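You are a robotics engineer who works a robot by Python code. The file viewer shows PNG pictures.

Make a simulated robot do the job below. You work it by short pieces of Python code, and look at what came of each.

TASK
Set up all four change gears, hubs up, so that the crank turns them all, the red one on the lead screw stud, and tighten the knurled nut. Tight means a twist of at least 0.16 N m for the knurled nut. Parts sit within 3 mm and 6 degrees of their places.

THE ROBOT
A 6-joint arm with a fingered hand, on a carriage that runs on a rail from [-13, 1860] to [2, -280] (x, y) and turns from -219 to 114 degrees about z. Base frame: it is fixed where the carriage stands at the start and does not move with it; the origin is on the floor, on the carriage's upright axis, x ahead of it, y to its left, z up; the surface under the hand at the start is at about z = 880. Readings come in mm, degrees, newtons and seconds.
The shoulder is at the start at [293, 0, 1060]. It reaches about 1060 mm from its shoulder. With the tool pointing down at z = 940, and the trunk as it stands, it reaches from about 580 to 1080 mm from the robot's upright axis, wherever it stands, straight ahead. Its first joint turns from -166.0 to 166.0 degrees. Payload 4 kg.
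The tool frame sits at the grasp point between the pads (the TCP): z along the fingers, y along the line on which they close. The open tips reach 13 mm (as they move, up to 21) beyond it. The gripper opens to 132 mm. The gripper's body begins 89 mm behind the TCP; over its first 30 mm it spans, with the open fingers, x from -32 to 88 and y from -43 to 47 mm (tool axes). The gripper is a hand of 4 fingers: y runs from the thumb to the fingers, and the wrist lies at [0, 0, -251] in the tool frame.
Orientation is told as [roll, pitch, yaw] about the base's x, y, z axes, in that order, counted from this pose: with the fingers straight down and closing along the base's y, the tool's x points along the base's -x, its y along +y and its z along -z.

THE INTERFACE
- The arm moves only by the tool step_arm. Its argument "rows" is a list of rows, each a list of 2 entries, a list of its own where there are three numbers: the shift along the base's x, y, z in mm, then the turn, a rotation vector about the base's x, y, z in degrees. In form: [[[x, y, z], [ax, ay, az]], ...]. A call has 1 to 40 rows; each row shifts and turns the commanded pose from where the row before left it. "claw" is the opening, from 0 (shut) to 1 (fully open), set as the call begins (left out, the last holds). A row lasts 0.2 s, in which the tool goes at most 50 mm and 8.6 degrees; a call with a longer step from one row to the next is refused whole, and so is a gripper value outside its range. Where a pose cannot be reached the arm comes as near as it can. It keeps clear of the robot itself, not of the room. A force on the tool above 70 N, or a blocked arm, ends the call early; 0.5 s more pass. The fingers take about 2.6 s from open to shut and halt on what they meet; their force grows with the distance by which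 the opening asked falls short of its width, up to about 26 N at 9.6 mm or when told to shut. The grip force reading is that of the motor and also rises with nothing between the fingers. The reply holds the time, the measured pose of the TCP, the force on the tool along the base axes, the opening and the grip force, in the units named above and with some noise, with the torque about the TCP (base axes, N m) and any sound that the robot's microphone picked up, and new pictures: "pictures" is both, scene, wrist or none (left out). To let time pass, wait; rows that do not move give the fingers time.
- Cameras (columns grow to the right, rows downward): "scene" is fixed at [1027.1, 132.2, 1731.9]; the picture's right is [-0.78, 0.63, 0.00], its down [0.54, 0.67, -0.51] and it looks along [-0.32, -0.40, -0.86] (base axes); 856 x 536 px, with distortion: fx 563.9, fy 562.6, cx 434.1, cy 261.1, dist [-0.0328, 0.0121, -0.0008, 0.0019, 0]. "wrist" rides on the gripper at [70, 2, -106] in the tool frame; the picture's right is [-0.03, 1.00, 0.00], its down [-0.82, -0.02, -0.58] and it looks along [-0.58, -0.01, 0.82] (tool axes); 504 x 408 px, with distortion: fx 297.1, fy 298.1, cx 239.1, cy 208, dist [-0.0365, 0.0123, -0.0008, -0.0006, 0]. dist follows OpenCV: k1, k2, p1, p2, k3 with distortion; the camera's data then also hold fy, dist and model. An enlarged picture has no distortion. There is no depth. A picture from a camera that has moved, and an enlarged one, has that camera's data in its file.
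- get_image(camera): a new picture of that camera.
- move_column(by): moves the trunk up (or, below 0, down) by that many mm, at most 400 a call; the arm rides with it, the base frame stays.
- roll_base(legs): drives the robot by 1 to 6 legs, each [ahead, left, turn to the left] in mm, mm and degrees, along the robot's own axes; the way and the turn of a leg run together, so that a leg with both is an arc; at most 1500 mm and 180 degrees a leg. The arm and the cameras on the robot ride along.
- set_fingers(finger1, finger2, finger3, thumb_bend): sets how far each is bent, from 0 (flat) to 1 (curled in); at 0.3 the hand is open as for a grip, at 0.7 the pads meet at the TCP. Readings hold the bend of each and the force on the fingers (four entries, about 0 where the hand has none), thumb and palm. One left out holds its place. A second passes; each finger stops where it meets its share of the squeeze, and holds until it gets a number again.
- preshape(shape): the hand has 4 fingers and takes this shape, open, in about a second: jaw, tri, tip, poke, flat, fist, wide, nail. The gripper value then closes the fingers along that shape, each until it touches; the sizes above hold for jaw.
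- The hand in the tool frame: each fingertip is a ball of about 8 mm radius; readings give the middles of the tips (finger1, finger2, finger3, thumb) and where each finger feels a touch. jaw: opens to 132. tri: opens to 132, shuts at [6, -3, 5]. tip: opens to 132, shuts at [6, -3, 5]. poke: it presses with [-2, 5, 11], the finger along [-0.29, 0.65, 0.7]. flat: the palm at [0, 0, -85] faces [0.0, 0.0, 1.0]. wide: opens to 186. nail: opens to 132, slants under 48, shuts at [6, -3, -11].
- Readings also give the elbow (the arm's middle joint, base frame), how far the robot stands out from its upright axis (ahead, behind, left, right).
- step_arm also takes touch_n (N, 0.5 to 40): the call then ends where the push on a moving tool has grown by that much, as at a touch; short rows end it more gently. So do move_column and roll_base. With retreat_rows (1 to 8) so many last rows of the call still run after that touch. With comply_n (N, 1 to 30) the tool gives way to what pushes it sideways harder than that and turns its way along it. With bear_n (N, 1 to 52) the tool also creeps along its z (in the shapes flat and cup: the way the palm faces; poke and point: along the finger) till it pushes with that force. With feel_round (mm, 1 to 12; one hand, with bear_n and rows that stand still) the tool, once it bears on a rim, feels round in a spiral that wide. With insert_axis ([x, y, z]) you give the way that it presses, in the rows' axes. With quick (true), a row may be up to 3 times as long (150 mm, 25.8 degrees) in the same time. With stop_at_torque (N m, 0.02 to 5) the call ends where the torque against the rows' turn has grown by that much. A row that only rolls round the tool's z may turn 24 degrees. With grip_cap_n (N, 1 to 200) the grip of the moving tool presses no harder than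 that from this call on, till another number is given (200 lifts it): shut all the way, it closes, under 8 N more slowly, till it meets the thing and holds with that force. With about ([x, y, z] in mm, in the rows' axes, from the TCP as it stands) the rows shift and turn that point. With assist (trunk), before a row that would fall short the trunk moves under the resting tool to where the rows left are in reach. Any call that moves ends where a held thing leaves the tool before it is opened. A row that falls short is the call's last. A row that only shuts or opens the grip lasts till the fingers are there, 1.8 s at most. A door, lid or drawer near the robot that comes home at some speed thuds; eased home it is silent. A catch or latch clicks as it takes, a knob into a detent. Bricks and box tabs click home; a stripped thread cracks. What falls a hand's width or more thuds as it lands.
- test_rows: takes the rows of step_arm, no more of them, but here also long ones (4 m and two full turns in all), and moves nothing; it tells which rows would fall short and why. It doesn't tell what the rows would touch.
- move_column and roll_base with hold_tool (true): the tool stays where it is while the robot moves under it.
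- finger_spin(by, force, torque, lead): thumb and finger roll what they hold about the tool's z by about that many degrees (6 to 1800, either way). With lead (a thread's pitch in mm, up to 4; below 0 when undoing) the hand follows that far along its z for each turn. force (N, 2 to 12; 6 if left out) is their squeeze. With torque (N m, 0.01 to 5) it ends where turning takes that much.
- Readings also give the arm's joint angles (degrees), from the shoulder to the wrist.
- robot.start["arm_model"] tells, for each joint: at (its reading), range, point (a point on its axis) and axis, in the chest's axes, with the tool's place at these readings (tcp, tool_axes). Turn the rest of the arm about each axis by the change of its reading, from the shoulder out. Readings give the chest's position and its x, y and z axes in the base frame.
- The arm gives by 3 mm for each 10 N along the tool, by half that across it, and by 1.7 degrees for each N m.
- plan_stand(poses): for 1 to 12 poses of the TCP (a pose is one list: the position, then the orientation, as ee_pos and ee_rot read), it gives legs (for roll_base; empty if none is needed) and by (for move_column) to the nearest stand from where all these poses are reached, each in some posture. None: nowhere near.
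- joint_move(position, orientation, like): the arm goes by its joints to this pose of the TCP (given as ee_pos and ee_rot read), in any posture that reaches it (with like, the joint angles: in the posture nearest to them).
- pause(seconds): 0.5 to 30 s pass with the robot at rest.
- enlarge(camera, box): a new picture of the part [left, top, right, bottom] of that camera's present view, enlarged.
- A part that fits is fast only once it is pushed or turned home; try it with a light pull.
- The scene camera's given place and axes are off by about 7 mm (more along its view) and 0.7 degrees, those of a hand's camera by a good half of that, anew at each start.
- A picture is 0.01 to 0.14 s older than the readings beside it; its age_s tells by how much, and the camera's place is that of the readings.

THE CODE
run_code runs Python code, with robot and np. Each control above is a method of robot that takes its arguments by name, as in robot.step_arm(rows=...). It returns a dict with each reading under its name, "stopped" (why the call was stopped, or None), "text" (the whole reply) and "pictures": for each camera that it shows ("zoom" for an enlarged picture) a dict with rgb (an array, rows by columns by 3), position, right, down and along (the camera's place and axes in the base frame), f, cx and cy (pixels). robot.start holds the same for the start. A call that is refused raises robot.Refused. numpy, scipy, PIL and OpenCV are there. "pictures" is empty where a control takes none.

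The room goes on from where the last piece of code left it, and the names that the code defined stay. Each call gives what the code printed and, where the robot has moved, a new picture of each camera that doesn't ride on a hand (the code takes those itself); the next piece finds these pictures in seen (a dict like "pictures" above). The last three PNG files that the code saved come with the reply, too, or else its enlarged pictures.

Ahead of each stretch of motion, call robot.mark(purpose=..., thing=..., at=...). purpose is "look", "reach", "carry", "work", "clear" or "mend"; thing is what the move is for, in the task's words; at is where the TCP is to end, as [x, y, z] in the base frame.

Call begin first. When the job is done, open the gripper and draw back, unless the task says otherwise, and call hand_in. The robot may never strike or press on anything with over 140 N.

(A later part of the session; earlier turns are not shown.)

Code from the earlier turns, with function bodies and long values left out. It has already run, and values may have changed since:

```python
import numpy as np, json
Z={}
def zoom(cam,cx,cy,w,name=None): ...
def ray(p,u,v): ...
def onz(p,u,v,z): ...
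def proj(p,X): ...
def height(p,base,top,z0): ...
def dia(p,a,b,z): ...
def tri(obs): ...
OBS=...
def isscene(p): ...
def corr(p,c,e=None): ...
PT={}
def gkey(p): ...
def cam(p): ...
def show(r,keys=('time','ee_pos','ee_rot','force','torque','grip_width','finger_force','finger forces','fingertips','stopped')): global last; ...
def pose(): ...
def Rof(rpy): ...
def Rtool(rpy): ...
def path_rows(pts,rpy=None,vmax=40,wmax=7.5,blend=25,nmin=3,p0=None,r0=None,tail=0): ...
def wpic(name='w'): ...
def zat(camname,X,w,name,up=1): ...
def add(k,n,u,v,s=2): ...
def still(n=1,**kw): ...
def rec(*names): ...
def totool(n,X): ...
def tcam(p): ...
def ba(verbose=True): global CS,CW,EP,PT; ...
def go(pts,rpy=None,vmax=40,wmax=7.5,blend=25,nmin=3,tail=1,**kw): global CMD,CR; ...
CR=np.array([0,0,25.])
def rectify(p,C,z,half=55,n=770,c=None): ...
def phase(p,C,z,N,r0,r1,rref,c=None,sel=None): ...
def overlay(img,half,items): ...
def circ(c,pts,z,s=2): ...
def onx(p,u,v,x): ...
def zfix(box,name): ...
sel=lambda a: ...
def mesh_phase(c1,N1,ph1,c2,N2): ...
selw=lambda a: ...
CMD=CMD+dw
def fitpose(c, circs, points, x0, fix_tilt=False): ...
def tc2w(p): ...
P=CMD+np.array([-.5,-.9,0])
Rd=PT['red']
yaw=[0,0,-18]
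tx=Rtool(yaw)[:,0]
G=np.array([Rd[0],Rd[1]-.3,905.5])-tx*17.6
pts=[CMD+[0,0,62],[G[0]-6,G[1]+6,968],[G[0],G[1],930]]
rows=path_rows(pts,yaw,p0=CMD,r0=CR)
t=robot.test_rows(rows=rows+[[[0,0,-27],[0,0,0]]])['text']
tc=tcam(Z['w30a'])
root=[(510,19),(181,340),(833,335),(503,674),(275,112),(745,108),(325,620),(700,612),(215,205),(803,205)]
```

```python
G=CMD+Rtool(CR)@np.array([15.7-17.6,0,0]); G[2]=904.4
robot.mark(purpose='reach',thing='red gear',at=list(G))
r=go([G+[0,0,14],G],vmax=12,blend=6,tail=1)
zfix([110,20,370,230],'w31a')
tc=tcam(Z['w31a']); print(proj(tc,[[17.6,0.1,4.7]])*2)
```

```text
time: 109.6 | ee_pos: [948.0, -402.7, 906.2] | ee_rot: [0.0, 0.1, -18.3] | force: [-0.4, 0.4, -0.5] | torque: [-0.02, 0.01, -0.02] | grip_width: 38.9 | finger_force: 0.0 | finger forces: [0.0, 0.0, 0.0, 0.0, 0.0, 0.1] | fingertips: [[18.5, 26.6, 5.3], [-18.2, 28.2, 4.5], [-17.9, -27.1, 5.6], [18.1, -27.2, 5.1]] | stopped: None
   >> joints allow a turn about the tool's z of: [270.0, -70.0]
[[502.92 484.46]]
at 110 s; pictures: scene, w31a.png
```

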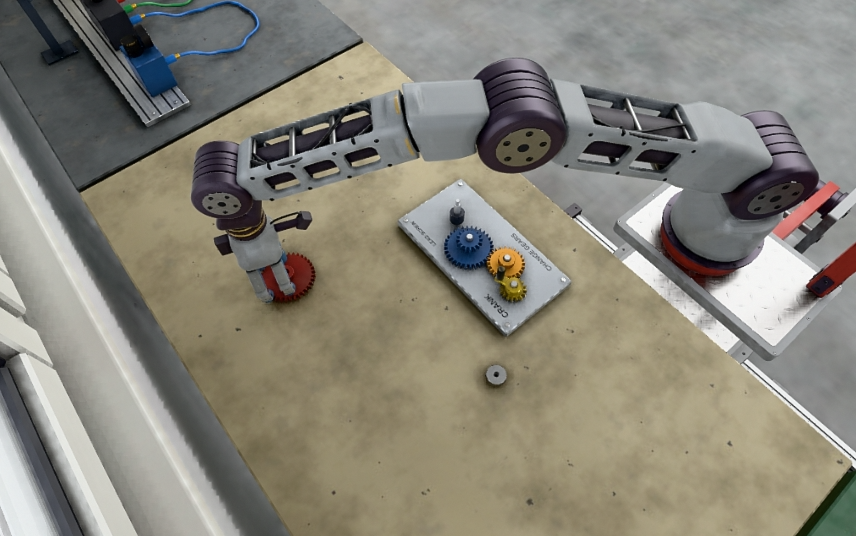

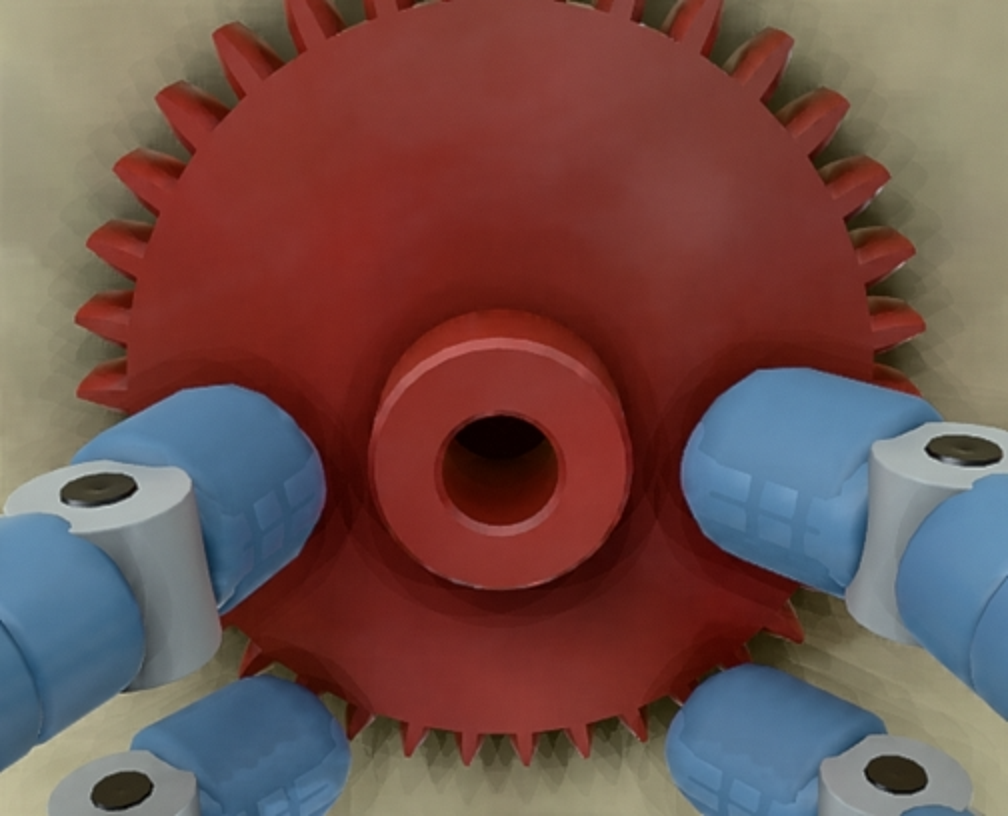

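```python
root=[(128,360),(871,352),(497,734),(240,100),(765,104),(300,668),(690,672),(160,215),(843,218),(340,30),(670,38)]
for z in (15,16,17,18): print(z,circ(tc,root,z),circ(tc,[(434,474),(566,473),(500,410),(500,537)],z-12))
zs=np.arange(14,20,.05); zb=zs[np.argmin([abs(circ(tc,root,z)[1]-41.875) for z in zs])]; hc,_=circ(tc,root,zb); print(zb,hc)
d=np.array([hc[0]-17.6,hc[1]-.2,np.clip(zb-12-4.6,-1,1)]); dw=Rtool(CR)@d; print(dw)
assert np.abs(d).max()<2.5
r=show(robot.step_arm(rows=[[list(dw),[0,0,0]]]+[[[0,0,0],[0,0,0]]]*3,claw=0)); CMD=CMD+dw
wpic('w32'); zfix([100,0,380,226],'w32a');
```

```text
15 (array([19.8 , -0.19, 15.  ]), np.float64(41.24391909461282)) (array([19.37, -0.23,  3.  ]), np.float64(6.952196919555943))
16 (array([19.43, -0.2 , 16.  ]), np.float64(41.576416210417015)) (array([18.95, -0.24,  4.  ]), np.float64(7.014246318193229))
17 (array([19.05, -0.2 , 17.  ]), np.float64(41.90891332622114)) (array([18.53, -0.25,  5.  ]), np.float64(7.076295716830525))
18 (array([18.68, -0.21, 18.  ]), np.float64(42.24141044202531)) (array([18.12, -0.26,  6.  ]), np.float64(7.138345115467845))
16.90000000000004 [19.09 -0.2  16.9 ]
[-1.54  0.08 -0.3 ]
time: 110.8 | ee_pos: [947.0, -401.1, 907.2] | ee_rot: [0.0, 0.1, -18.3] | force: [-0.1, 0.0, 0.3] | torque: [0.0, 0.01, 0.0] | grip_width: 19.8 | finger_force: 0.1 | finger forces: [0.5, 0.1, 0.0, 0.0, 0.1, 0.1] | fingertips: [[17.5, 20.7, 6.5], [-17.7, 12.9, 4.8], [-18.1, -13.3, 5.2], [18.5, -20.9, 5.7]] | stopped: None
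   >> mean force: [0.04, 0.08, 0.18] / touch: [[18.2, 13.8, 5.7], -, -, -] / joints allow a turn about the tool's z of: [270.0, -60.0]
at 111 s; pictures: scene, w32.png, w32a.png
```

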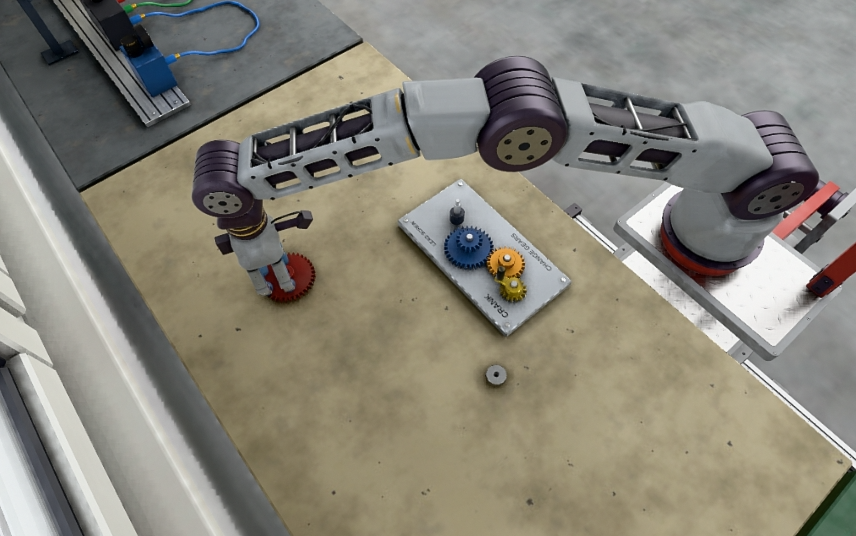

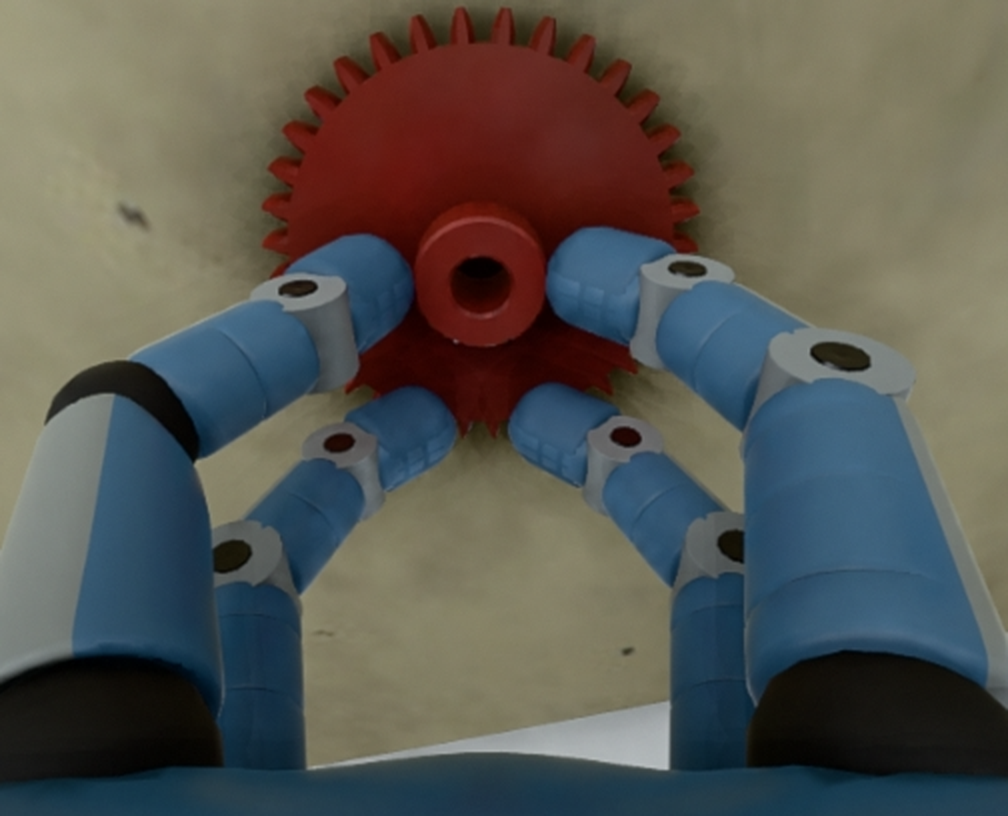

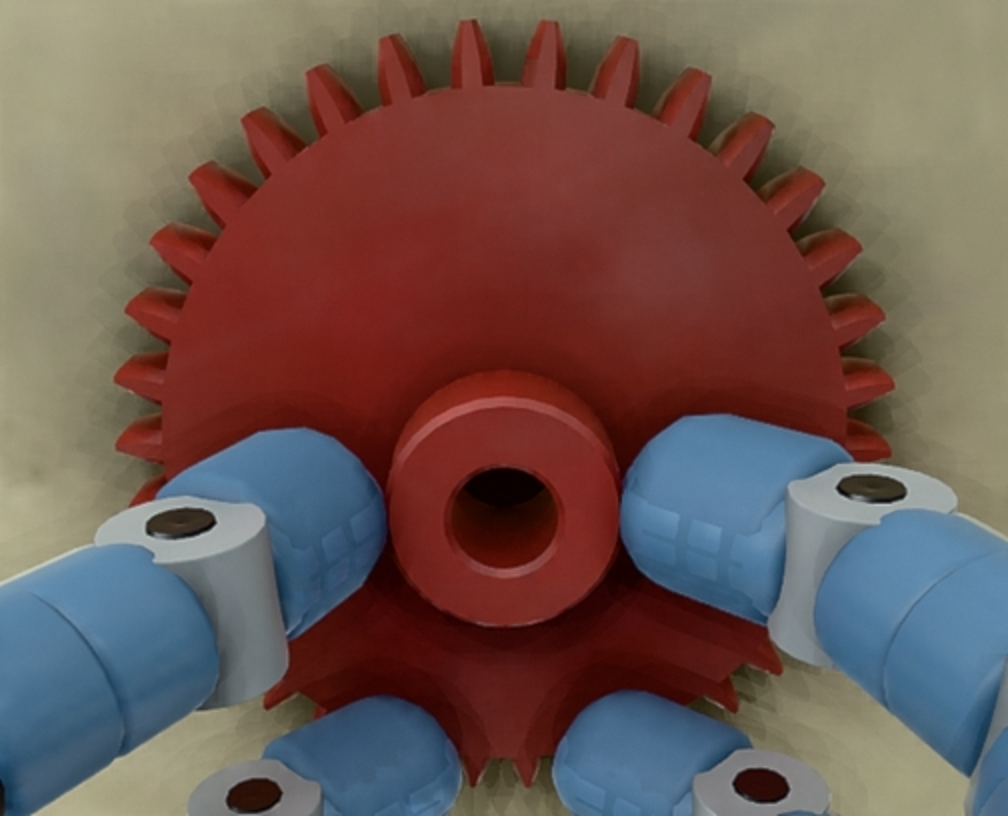

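```python
r=still(6)
if min(r['finger forces'][0],r['finger forces'][4])>15:
    robot.mark(purpose='carry',thing='red gear',at=[PT['s4'][0]+17,PT['s4'][1]-5,942])
    zfix([100,0,380,226],'w33a')
    r=go([CMD+[0,0,10]],vmax=6,tail=2)
wpic('w34'); zfix([100,0,380,226],'w34a');
```

```text
time: 112.2 | ee_pos: [946.7, -400.9, 904.5] | ee_rot: [0.0, 0.1, -18.3] | force: [0.6, 0.3, -0.5] | torque: [0.01, -0.02, 0.01] | grip_width: 16.1 | finger_force: 26.2 | finger forces: [23.3, 0.0, 0.0, 0.0, 23.2, 0.0] | fingertips: [[17.7, 18.5, 5.5], [-18.6, 3.5, 4.5], [-19.0, -4.7, 4.4], [18.7, -18.7, 3.7]] | stopped: None
   >> mean force: [-0.2, 0.31, 0.44] / touch: [[17.4, 13.6, 4.6], -, -, [18.7, -13.2, 3.5]] / joints allow a turn about the tool's z of: [270.0, -60.0]
time: 113.3 | ee_pos: [948.1, -401.3, 916.8] | ee_rot: [0.0, 0.0, -18.3] | force: [0.4, -0.2, -4.2] | torque: [-0.04, -0.06, 0.01] | grip_width: 16.0 | finger_force: 26.4 | finger forces: [22.8, 0.0, 0.0, 0.0, 22.8, 0.0] | fingertips: [[17.7, 18.5, 5.5], [-18.6, 3.5, 4.5], [-19.0, -4.7, 4.4], [18.7, -18.7, 3.7]] | stopped: None
   >> mean force: [0.19, 0.16, -4.79] / touch: [[17.8, 14.6, 4.6], -, -, [18.6, -13.2, 4.1]] / joints allow a turn about the tool's z of: [270.0, -60.0]
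at 113 s; pictures: scene, w33a.png, w34.png, w34a.png
```

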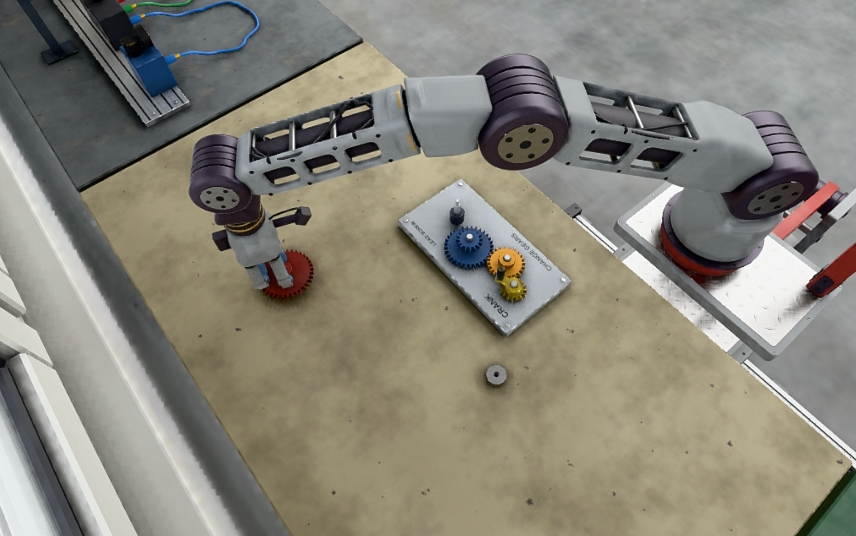

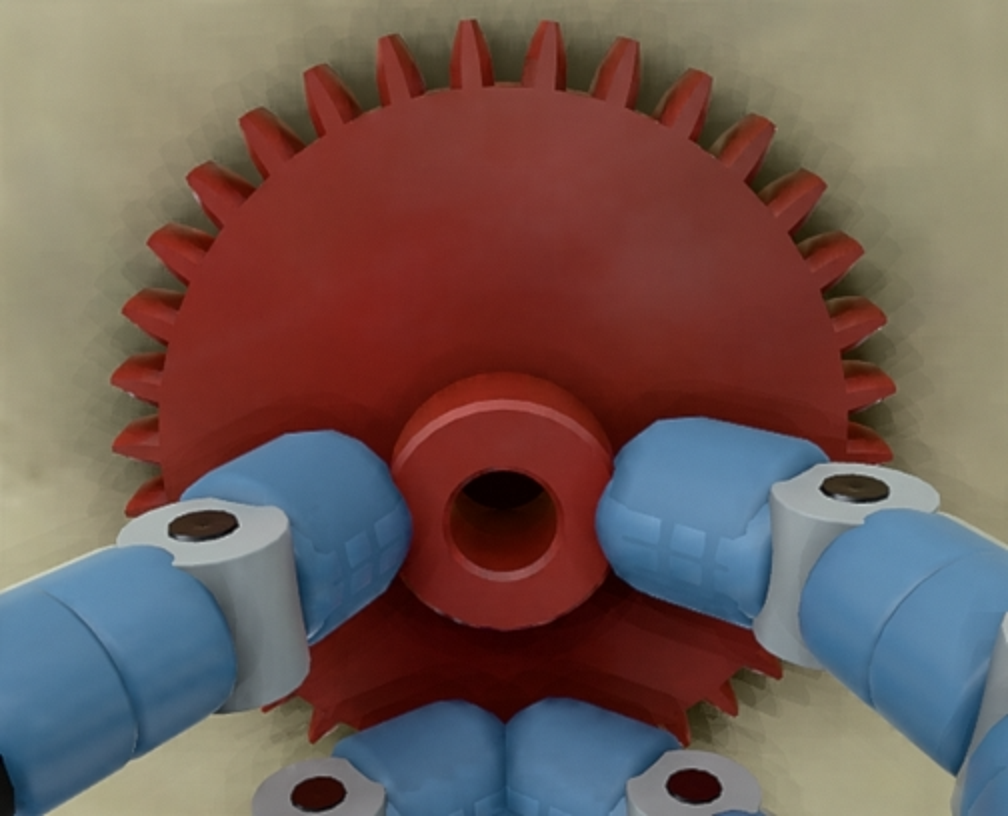

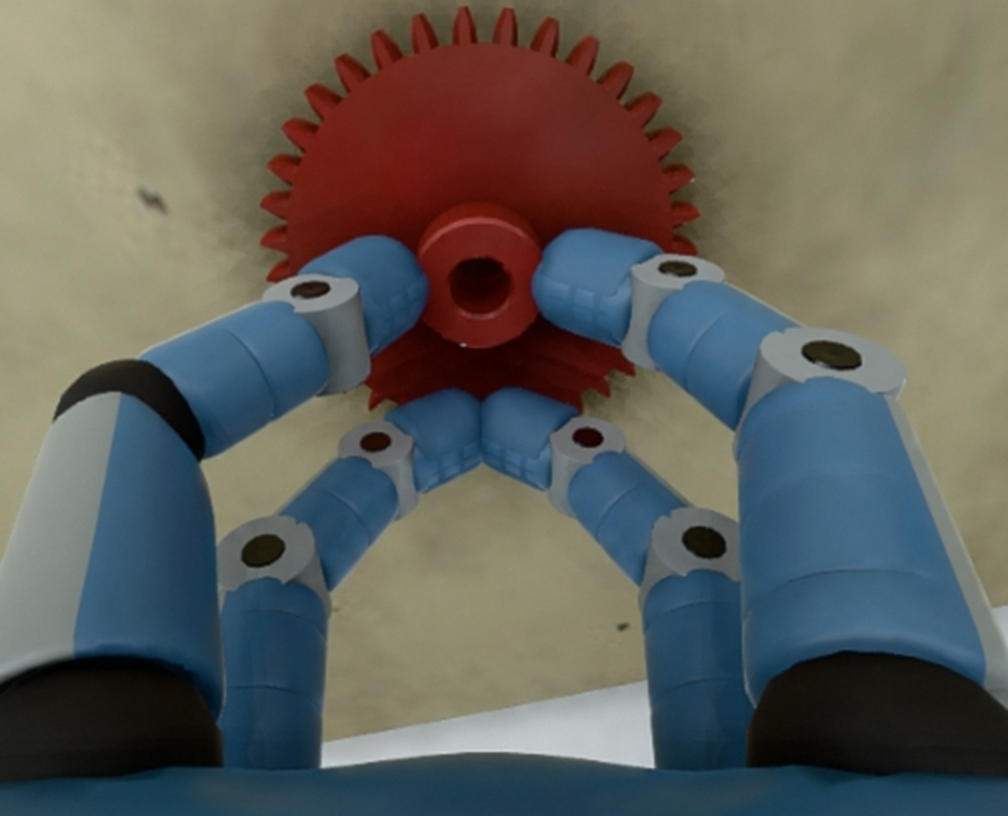

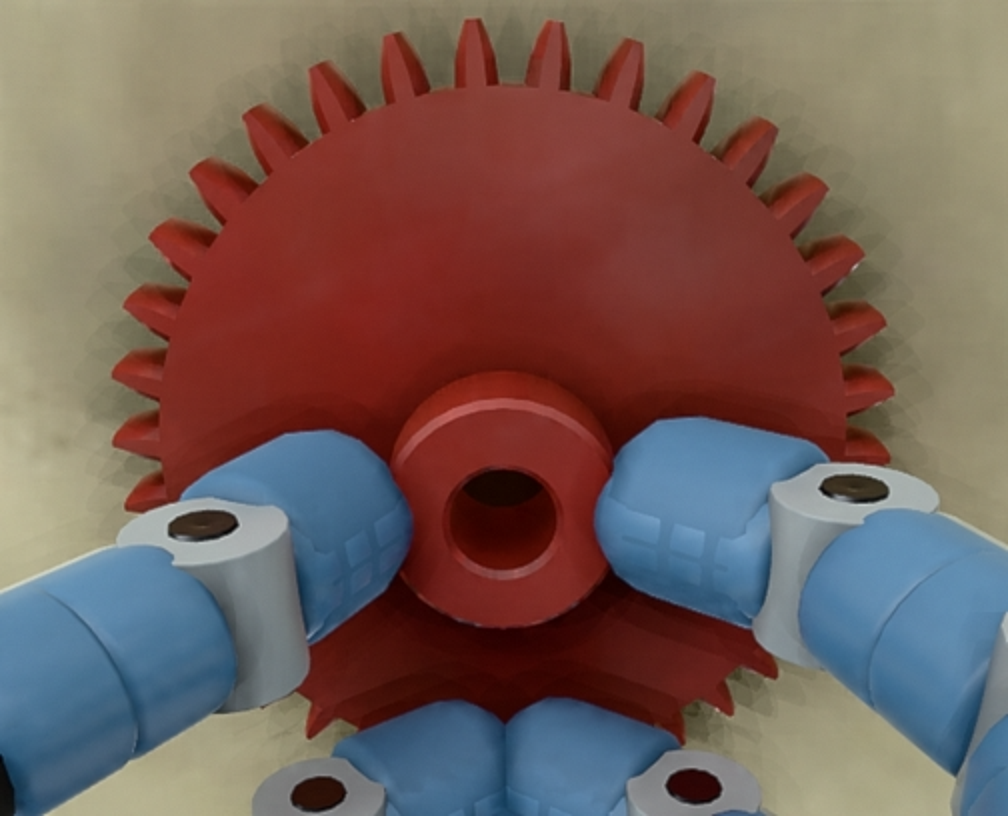

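```python
tc=tcam(Z['w34a'])
root=[(512,85),(161,440),(846,435),(310,143),(710,143),(218,238),(797,240),(355,735),(650,730),(168,348),(842,350)]
zs=np.arange(14,20,.05); zb=zs[np.argmin([abs(circ(tc,root[:7]+root[9:],z)[1]-41.875) for z in zs])]; hc,_=circ(tc,root[:7]+root[9:],zb); print(zb,hc,circ(tc,[(442,523),(564,522),(503,463),(503,581)],zb-12))
pt=phase(Z['w34a'],hc,zb,36,42.8,45.5,40.5,c=tc,sel=lambda a:((a<70)|(a>290))*1.); print('tool phase',pt)
zat('scene',PT['s3']-[0,0,20],100,'sb2')
pb=phase(Z['sb2'],PT['s3'],927.3,16,17.8,20.5,15.5); want=mesh_phase(PT['s3'],16,pb[0],PT['s4'],36); print(pb,want)
psi=(want+pt[0]+23)%10-23; print('psi',psi)
yaw=[0,0,psi]; Rt=Rtool(yaw); s4=PT['s4']
RH=np.array([hc[0]+.3,hc[1]-.2,0])
T=s4-Rt@RH+[.3,-.4,0]; T[2]=986
robot.mark(purpose='carry',thing='red gear',at=[T[0],T[1],942])
r=go([CMD+[-40,13,72],T],yaw,vmax=34,blend=50,tail=2)
wpic('w35'); zfix([100,0,380,226],'w35a'); zat('scene',s4+[0,0,15],130,'hand')
for k in ('s1','s2','s3','scA','scB'): print(k,proj(cam(Z['w35']),PT[k])*2)
```

```text
16.400000000000034 [18.02  0.36 16.4 ] (array([17.58,  0.05,  4.4 ]), np.float64(7.103366077364778))
tool phase (np.float64(7.450360756841047), np.float64(0.8195989467564367))
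(np.float64(8.149182766423461), np.float64(0.9106484514075498)) 9.408791858559482
psi -13.140847384599468
time: 116.5 | ee_pos: [650.1, -301.7, 986.7] | ee_rot: [-0.1, 0.1, -13.5] | force: [-0.2, 0.0, -4.5] | torque: [-0.02, -0.06, 0.0] | grip_width: 16.0 | finger_force: 26.5 | finger forces: [22.6, 0.0, 0.0, 0.1, 22.6, 0.0] | fingertips: [[17.7, 18.5, 5.5], [-18.6, 3.5, 4.5], [-19.0, -4.7, 4.4], [18.7, -18.7, 3.7]] | stopped: None
   >> mean force: [-0.51, -0.31, -5.02] / touch: [[17.7, 14.6, 5.5], -, -, [18.8, -12.7, 4.7]] / joints allow a turn about the tool's z of: [290.0, -50.0]
s1 [[1090.69  128.03]]
s2 [[937.16  72.64]]
s3 [[706.04 249.81]]
scA [[235.45  43.85]]
scB [[388.74 402.74]]
at 116 s; pictures: scene, w35.png, w35a.png, hand.png
```

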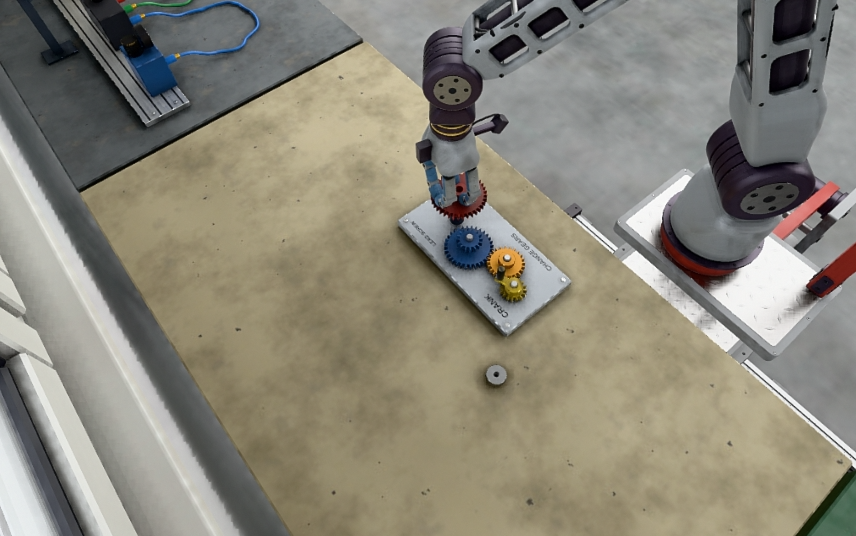

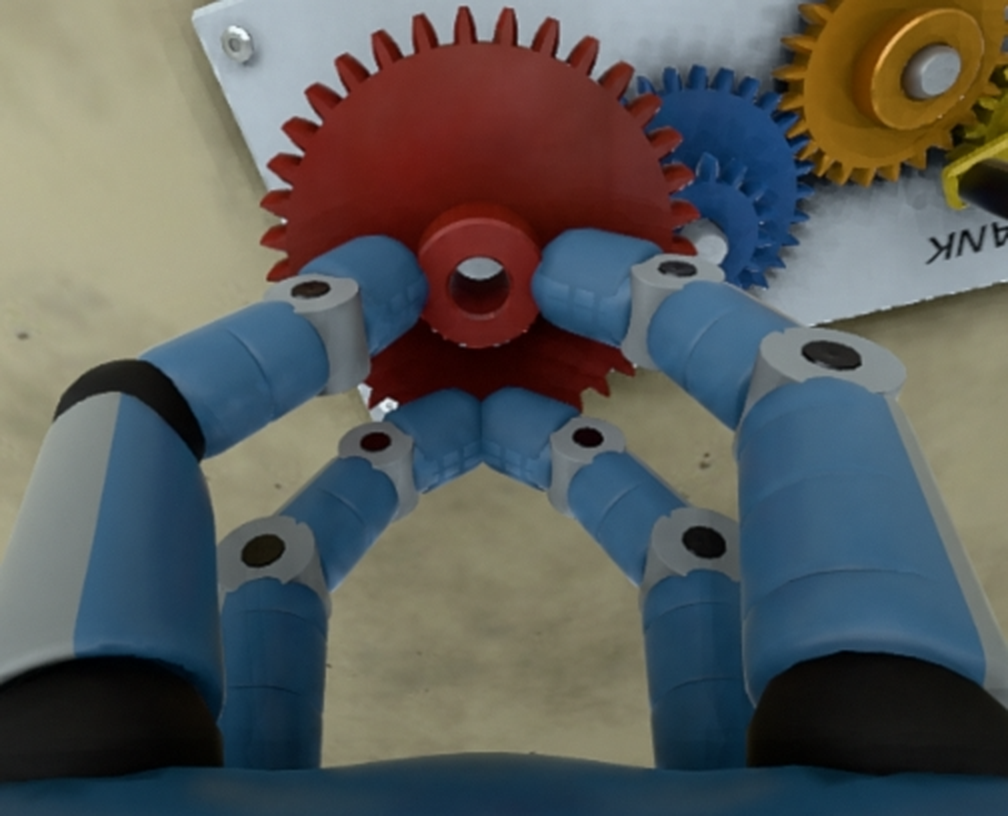

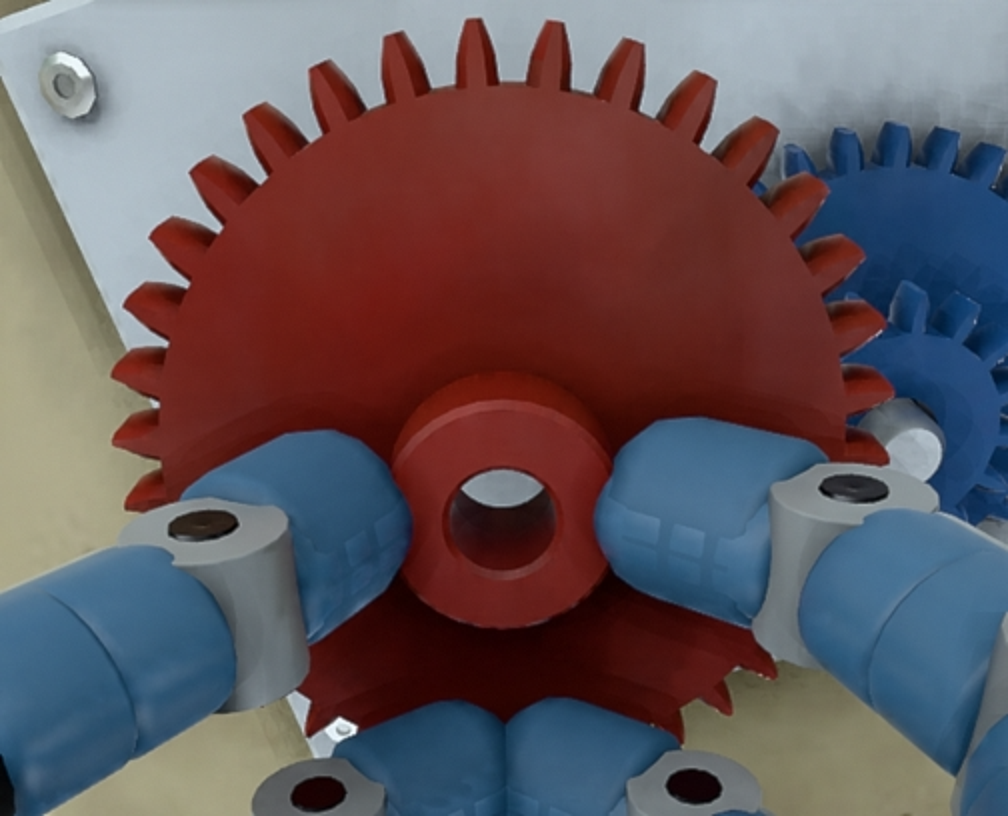

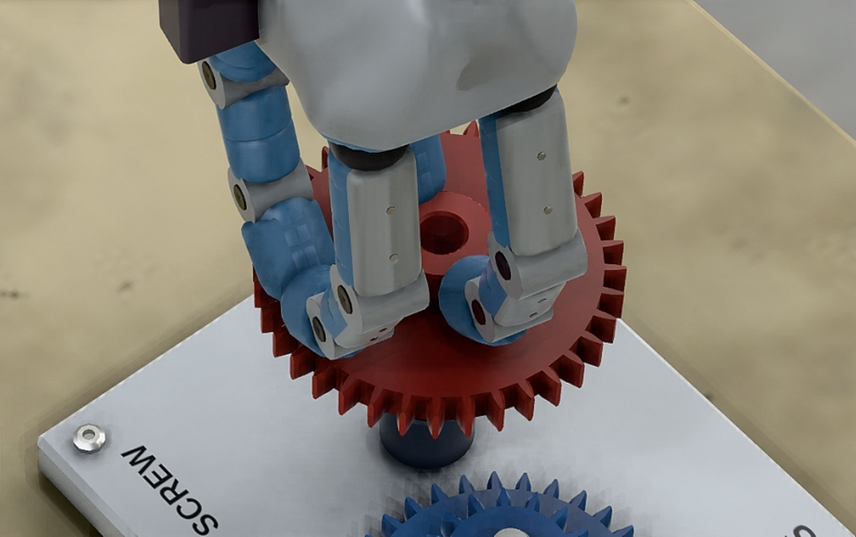

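```python
add('scA','w35a',63,84); add('s3','w35a',916,453); add('scB','w35a',343,730); add('s2','w35',939,71)
add('redhov','w35a',503,524); add('redhov','hand',443.5,233,1); Z['hand35']=Z['hand']; OBS['redhov'][-1]=('hand35',)+OBS['redhov'][-1][1:]
ba(False); print('bore top',PT['redhov'],'stud',PT['s4'])
c=cam(Z['w35a']); root=[(512,85),(161,440),(846,435),(310,143),(710,143),(218,238),(797,240),(168,348),(842,350)]
zs=np.arange(965,978,.05); zb=zs[np.argmin([abs(circ(c,root,z)[1]-41.875) for z in zs])]; hc,_=circ(c,root,zb); print('disc',hc)
print(phase(Z['w35a'],hc,zb,36,42.8,45.5,40.5,sel=lambda a:(abs(a-167)<70)*1.),phase(Z['hand35'],hc,zb,36,42.8,45.5,40.5,sel=lambda a:((a>20)&(a<170))*1.),want)
```

```text
res s3 w35a [-2.66  1.03]
cost 33.7 CS [-2.29 -0.13  9.22 -0.1  -0.28  0.05] CW [-0.86  3.49  0.29  0.04  0.14  0.1 ]
bore top [ 632.91 -296.91  983.72] stud [ 633.74 -298.14  951.53]
disc [ 633.21 -296.84  970.3 ]
(np.float64(8.880979046650886), np.float64(0.8053492072504963)) (np.float64(9.375018713034983), np.float64(0.7251131422275906)) 9.408791858559482
at 116 s; pictures: none, as the robot has not moved
```

```python
P=CMD+np.array([.65,-1.2,0])
r=go([[P[0],P[1],980],[P[0],P[1],939.8]],[0,0,psi+.3],vmax=4.5,blend=2,touch_n=10,tail=0)
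print(CMD)
wpic('w36'); zfix([200,20,480,246],'w36a'); zat('scene',(PT['s4']+PT['s3'])/2-[0,0,10],130,'hand');
```

```text
time: 119.2 | ee_pos: [651.3, -303.4, 943.3] | ee_rot: [0.0, 0.1, -12.9] | force: [-2.6, 3.2, -0.5] | torque: [0.01, 0.01, 0.02] | grip_width: 15.9 | finger_force: 25.8 | finger forces: [25.4, 0.0, 0.0, 0.0, 23.2, 0.1] | fingertips: [[17.9, 19.1, 5.1], [-18.6, 3.5, 4.5], [-19.0, -4.7, 4.4], [18.8, -18.3, 3.9]] | stopped: None
   >> touch: [[18.2, 14.4, 5.1], -, -, [18.5, -12.9, 3.1]] / joints allow a turn about the tool's z of: [290.0, -50.0]
[ 652.48 -304.1   939.8 ]
at 119 s; pictures: scene, w36.png, w36a.png, hand.png
```

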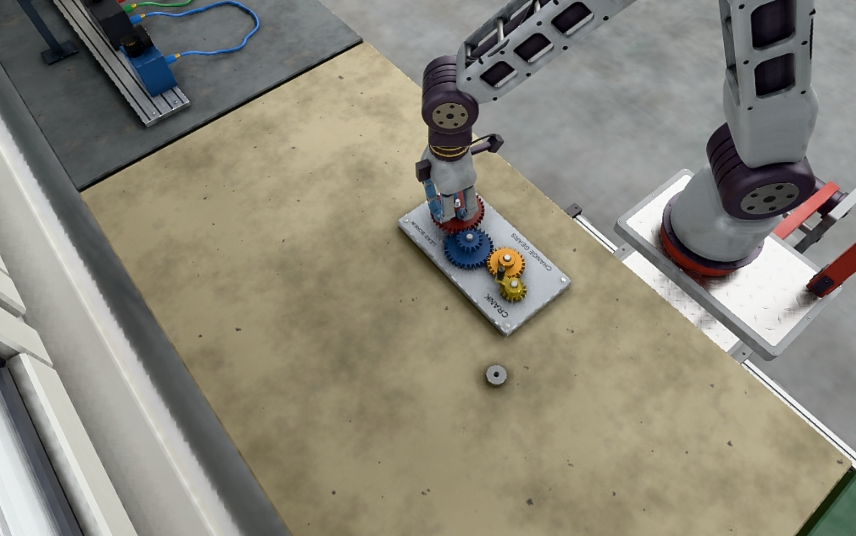

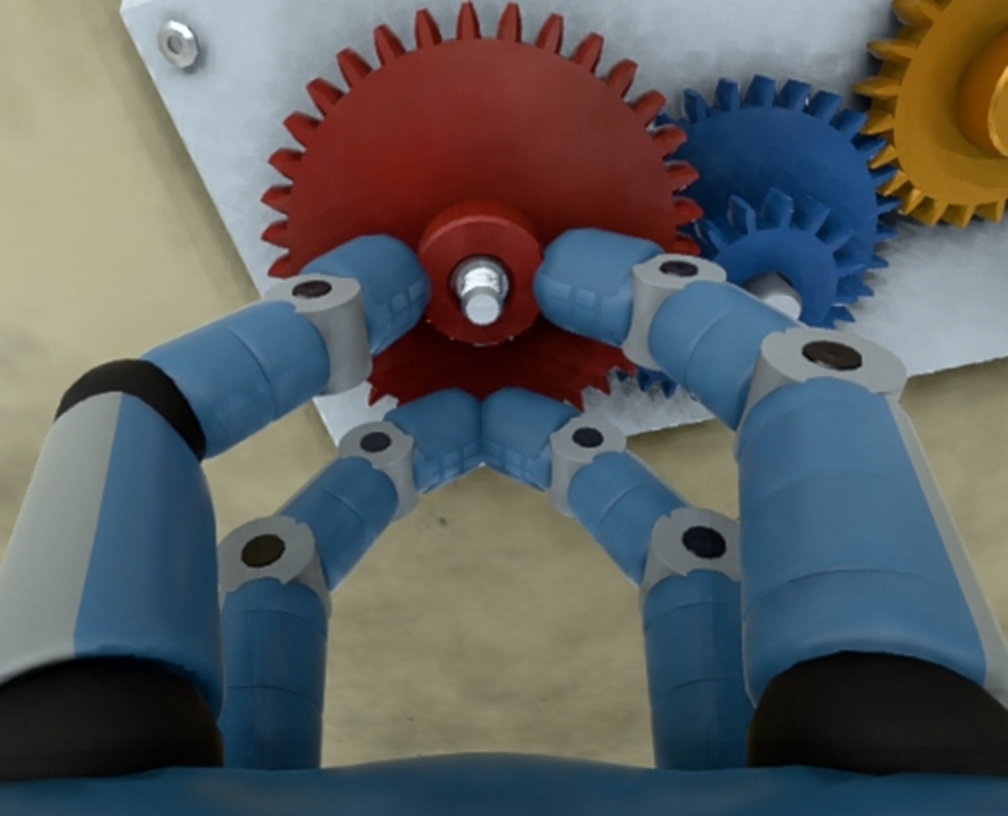

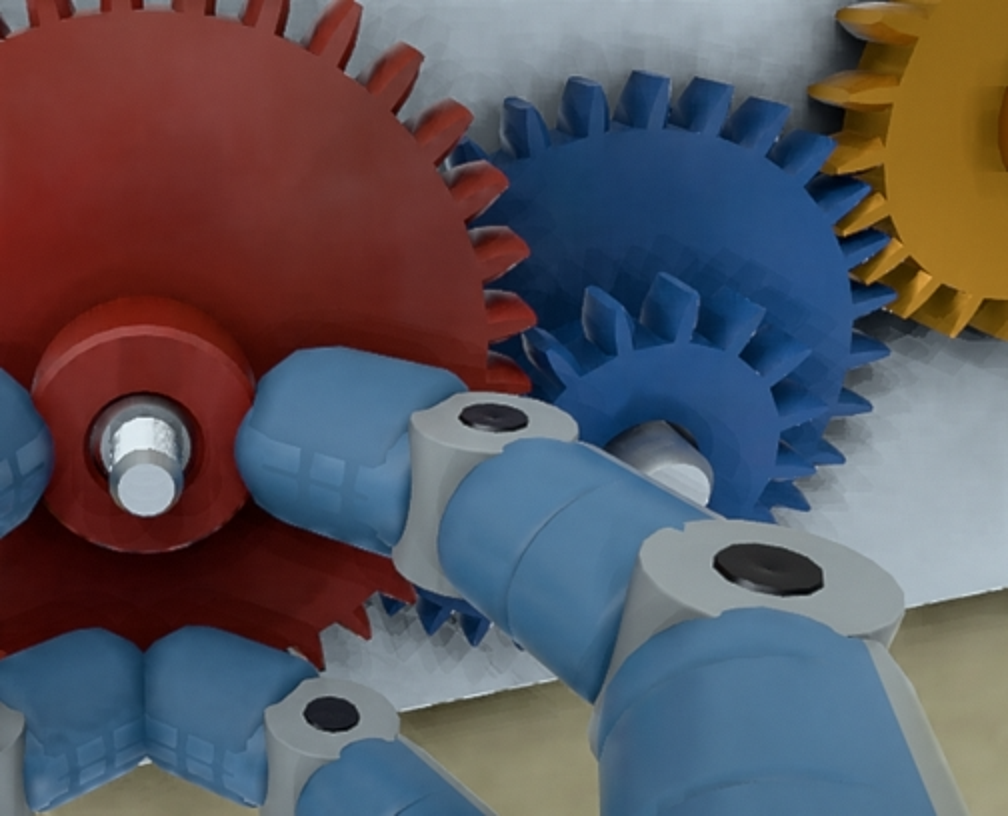

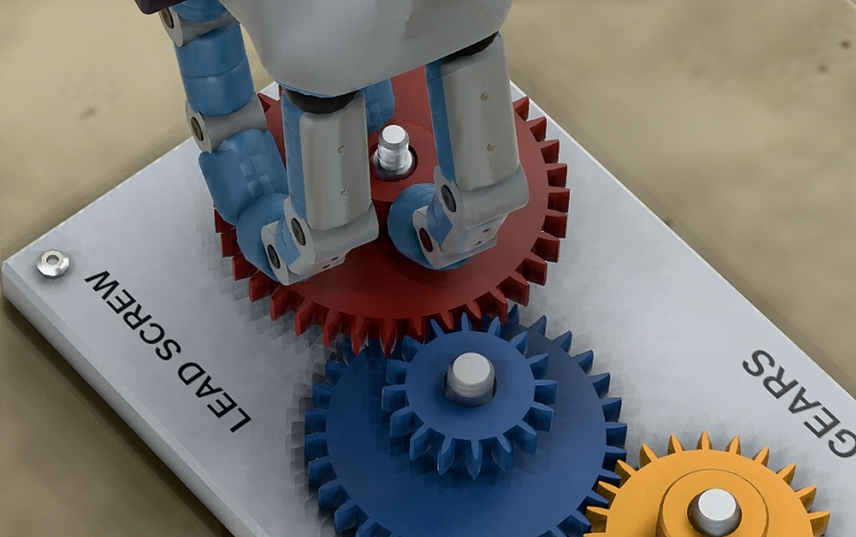

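```python
N=PT['nut']; yaw=[0,0,30]
robot.mark(purpose='clear',thing='red gear',at=[CMD[0],CMD[1],975])
r=go([CMD+[0,0,.8]],nmin=1,tail=1,claw=0.29)
robot.mark(purpose='reach',thing='knurled nut',at=[N[0],N[1],896])
r=go([CMD+[0,0,52],[N[0],N[1]-4,975],[N[0],N[1]-.3,920]],yaw,vmax=44,blend=26,tail=2)
wpic('w37'); zat('wrist',N,110,'w37a'); print(proj(cam(Z['w37a']),N)*2)
```

```text
time: 122.4 | ee_pos: [653.6, -303.9, 940.9] | ee_rot: [0.0, 0.1, -12.9] | force: [0.1, 0.3, 4.0] | torque: [0.03, -0.01, -0.06] | grip_width: 40.1 | finger_force: 0.1 | finger forces: [1.6, 0.1, 1.7, 0.0, 0.0, 0.0] | fingertips: [[18.5, 26.4, 5.0], [-18.3, 27.9, 6.3], [-17.9, -27.4, 5.5], [18.9, -27.6, 5.2]] | stopped: None
   >> touch: [[17.8, 27.7, 13.4], -, [-17.1, -26.3, 14.3], -] / joints allow a turn about the tool's z of: [290.0, -50.0]
time: 125.2 | ee_pos: [771.7, -40.7, 920.3] | ee_rot: [-0.1, 0.1, 29.9] | force: [-0.3, -0.9, -0.5] | torque: [0.01, 0.0, 0.05] | grip_width: 39.2 | finger_force: 0.1 | finger forces: [0.1, 0.1, 0.0, 0.1, 0.0, 0.0] | fingertips: [[18.5, 26.6, 5.3], [-18.0, 27.5, 4.9], [-17.1, -27.9, 5.4], [18.9, -27.6, 5.2]] | stopped: None
   >> mean force: [-0.17, 0.06, -0.34] / joints allow a turn about the tool's z of: [290.0, -40.0]
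[[509.92 415.74]]
at 125 s; pictures: scene, w37.png, w37a.png
```

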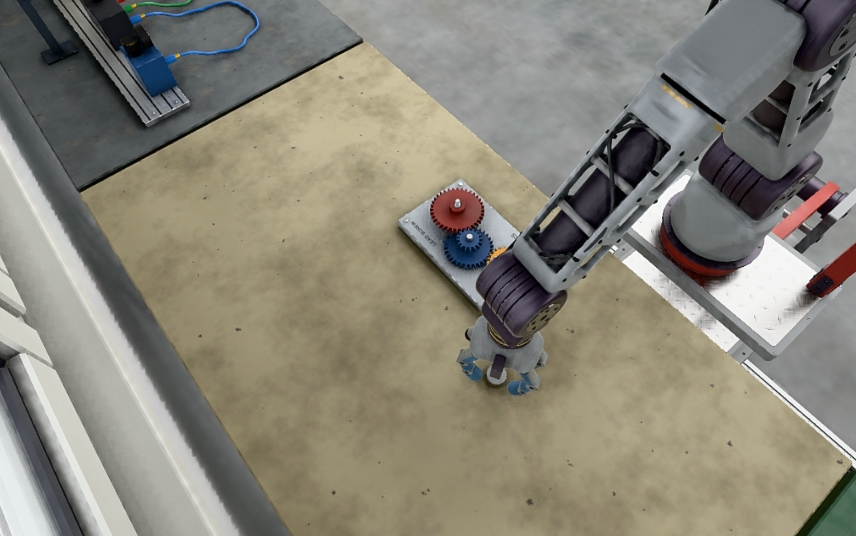

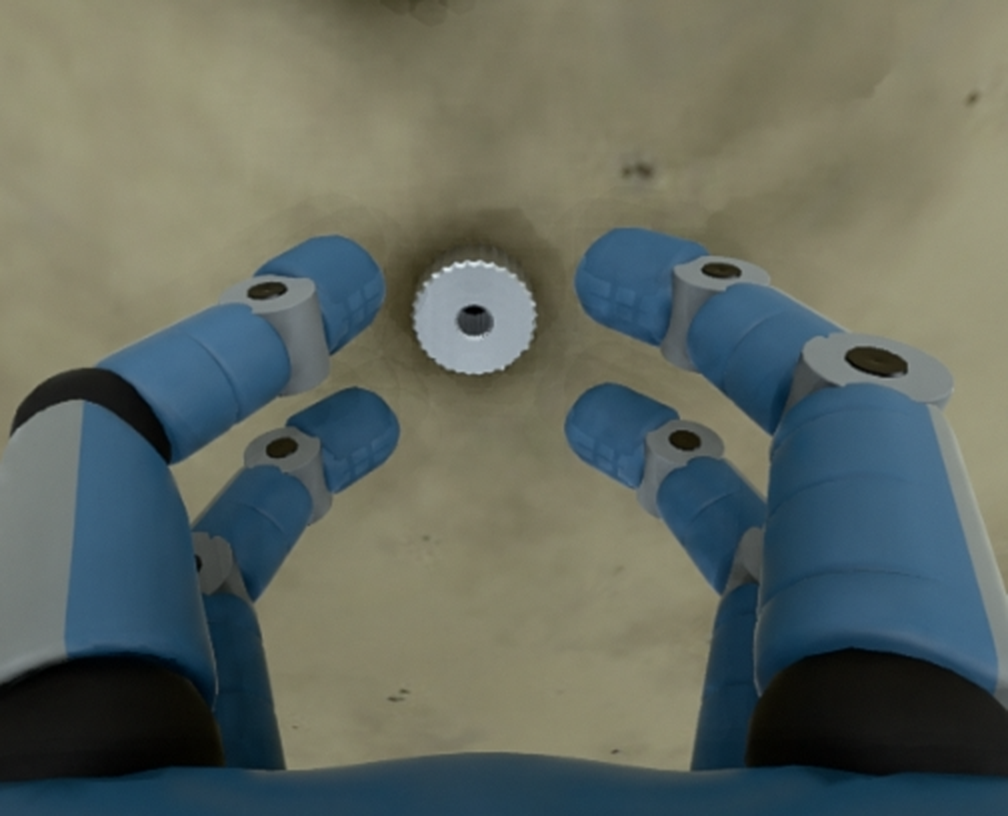

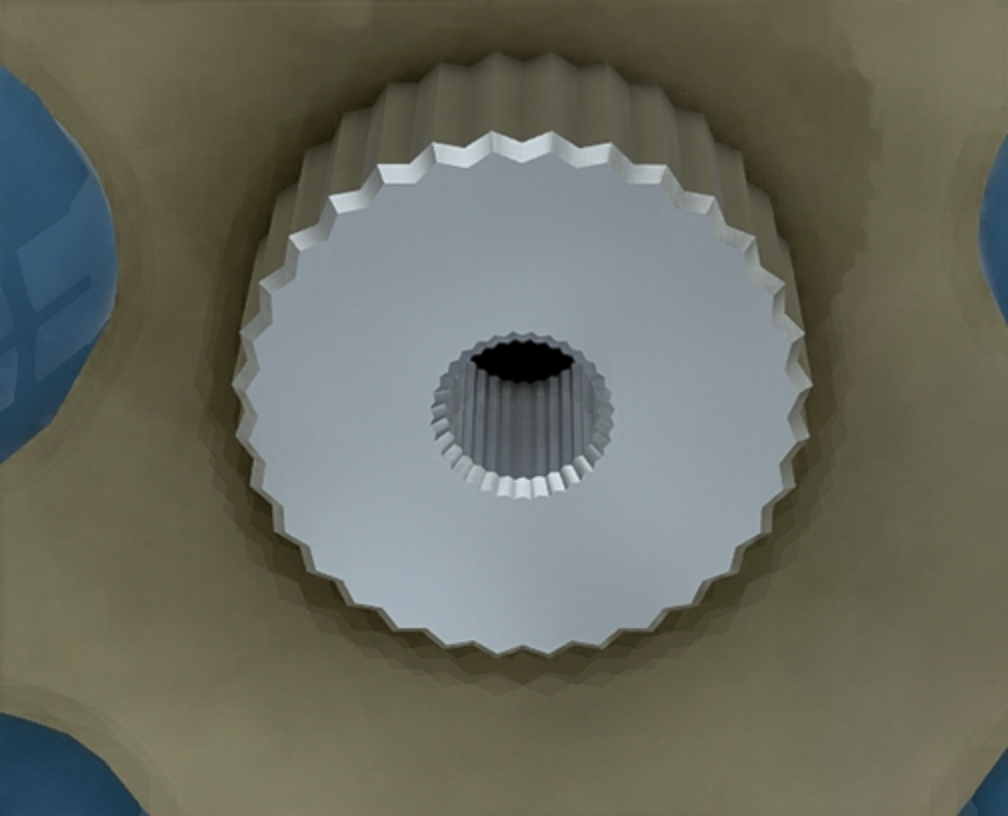

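```python
tc=tcam(Z['w37a'])
for z in (25,26,27,28,29): print(z,circ(tc,[(430,415),(614,412),(522,331),(522,499)],z),circ(tc,[(232,384),(813,384),(492,130),(553,130),(498,657),(548,657)],z+.7),[round(onz(tc,503/2,53/2,z+h)[0],2) for h in (12,13,14,15)])
add('nut','w37a',522,415); ba(False); print(PT['nut'],cam(Z['w37'])['position'][2]-PT['nut'][2]-109.04)
zat('scene',(PT['s4']*2+PT['s3'])/3-[0,0,18],120,'sr'); zat('scene',PT['s4']-[0,0,8],50,'sthr');
```

```text
25 (array([-0.25, -1.71, 25.  ]), np.float64(5.025122013766064)) (array([-0.18, -1.67, 25.7 ]), np.float64(15.856212199038177)) [np.float64(15.72), np.float64(15.37), np.float64(15.03), np.float64(14.69)]
26 (array([-0.75, -1.73, 26.  ]), np.float64(5.0626109116647875)) (array([-0.67, -1.69, 26.7 ]), np.float64(15.973889699942404)) [np.float64(15.37), np.float64(15.03), np.float64(14.69), np.float64(14.34)]
27 (array([-1.24, -1.74, 27.  ]), np.float64(5.100099809563513)) (array([-1.16, -1.71, 27.7 ]), np.float64(16.091567200846626)) [np.float64(15.03), np.float64(14.69), np.float64(14.34), np.float64(14.0)]
28 (array([-1.74, -1.76, 28.  ]), np.float64(5.137588707462236)) (array([-1.65, -1.72, 28.7 ]), np.float64(16.20924470175086)) [np.float64(14.69), np.float64(14.34), np.float64(14.0), np.float64(13.65)]
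29 (array([-2.23, -1.78, 29.  ]), np.float64(5.175077605360963)) (array([-2.14, -1.74, 29.7 ]), np.float64(16.326922202655073)) [np.float64(14.34), np.float64(14.0), np.float64(13.65), np.float64(13.31)]
  res s3 w35a [-2.67  1.03]
cost 33.9 CS [-2.3  -0.15  8.97 -0.1  -0.28  0.04] CW [-0.93  3.44  0.26  0.05  0.15  0.09]
[772.27 -40.18 893.21] 28.53614201486853
at 125 s; pictures: sr.png, sthr.png
```

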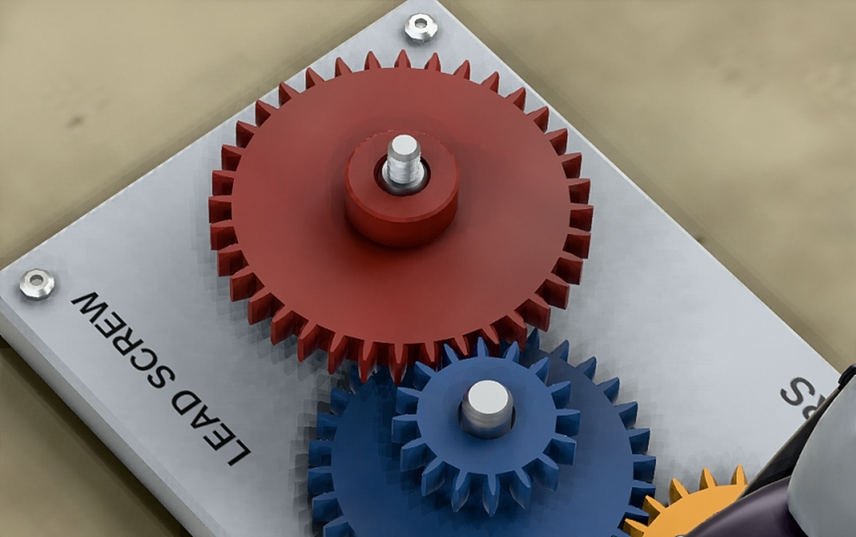

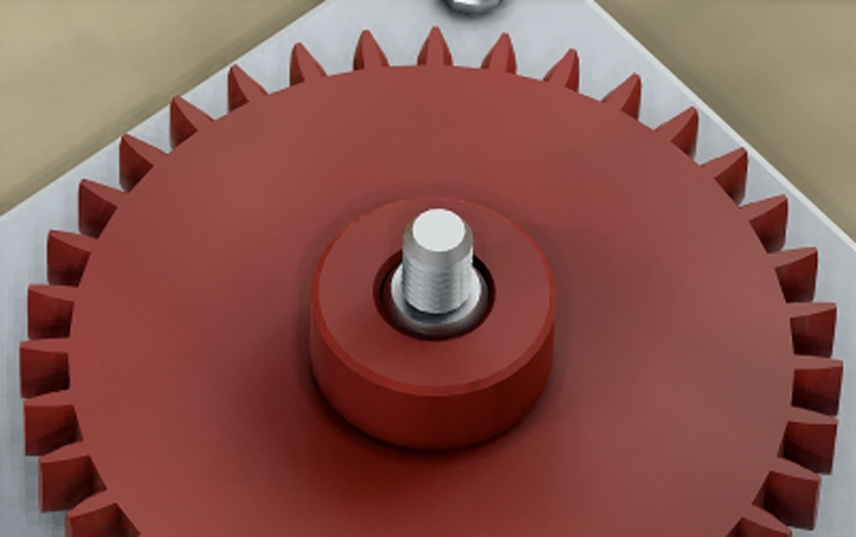

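```python
G=CMD+Rtool(CR)@np.array([-.7,-1.9,0]); G[2]=895.8
robot.mark(purpose='reach',thing='knurled nut',at=list(G))
r=go([G+[0,0,14],G],vmax=12,blend=6,tail=1,claw=0.2)
zfix([170,125,310,238],'w38a')
tc=tcam(Z['w38a']); print(proj(tc,[[-.5,0.3,2.7]])*2)
```

```text
time: 126.6 | ee_pos: [773.6, -43.3, 896.5] | ee_rot: [-0.1, 0.1, 29.9] | force: [0.0, 0.2, -0.1] | torque: [0.0, -0.01, 0.0] | grip_width: 26.1 | finger_force: 0.1 | finger forces: [0.0, 0.1, 0.0, 0.0, 0.0, 0.0] | fingertips: [[17.5, 21.0, 5.1], [-17.2, 22.0, 4.9], [-18.4, -21.3, 4.8], [18.9, -21.2, 5.2]] | stopped: None
   >> joints allow a turn about the tool's z of: [290.0, -40.0]
[[513.56 431.25]]
at 127 s; pictures: scene, w38a.png
```

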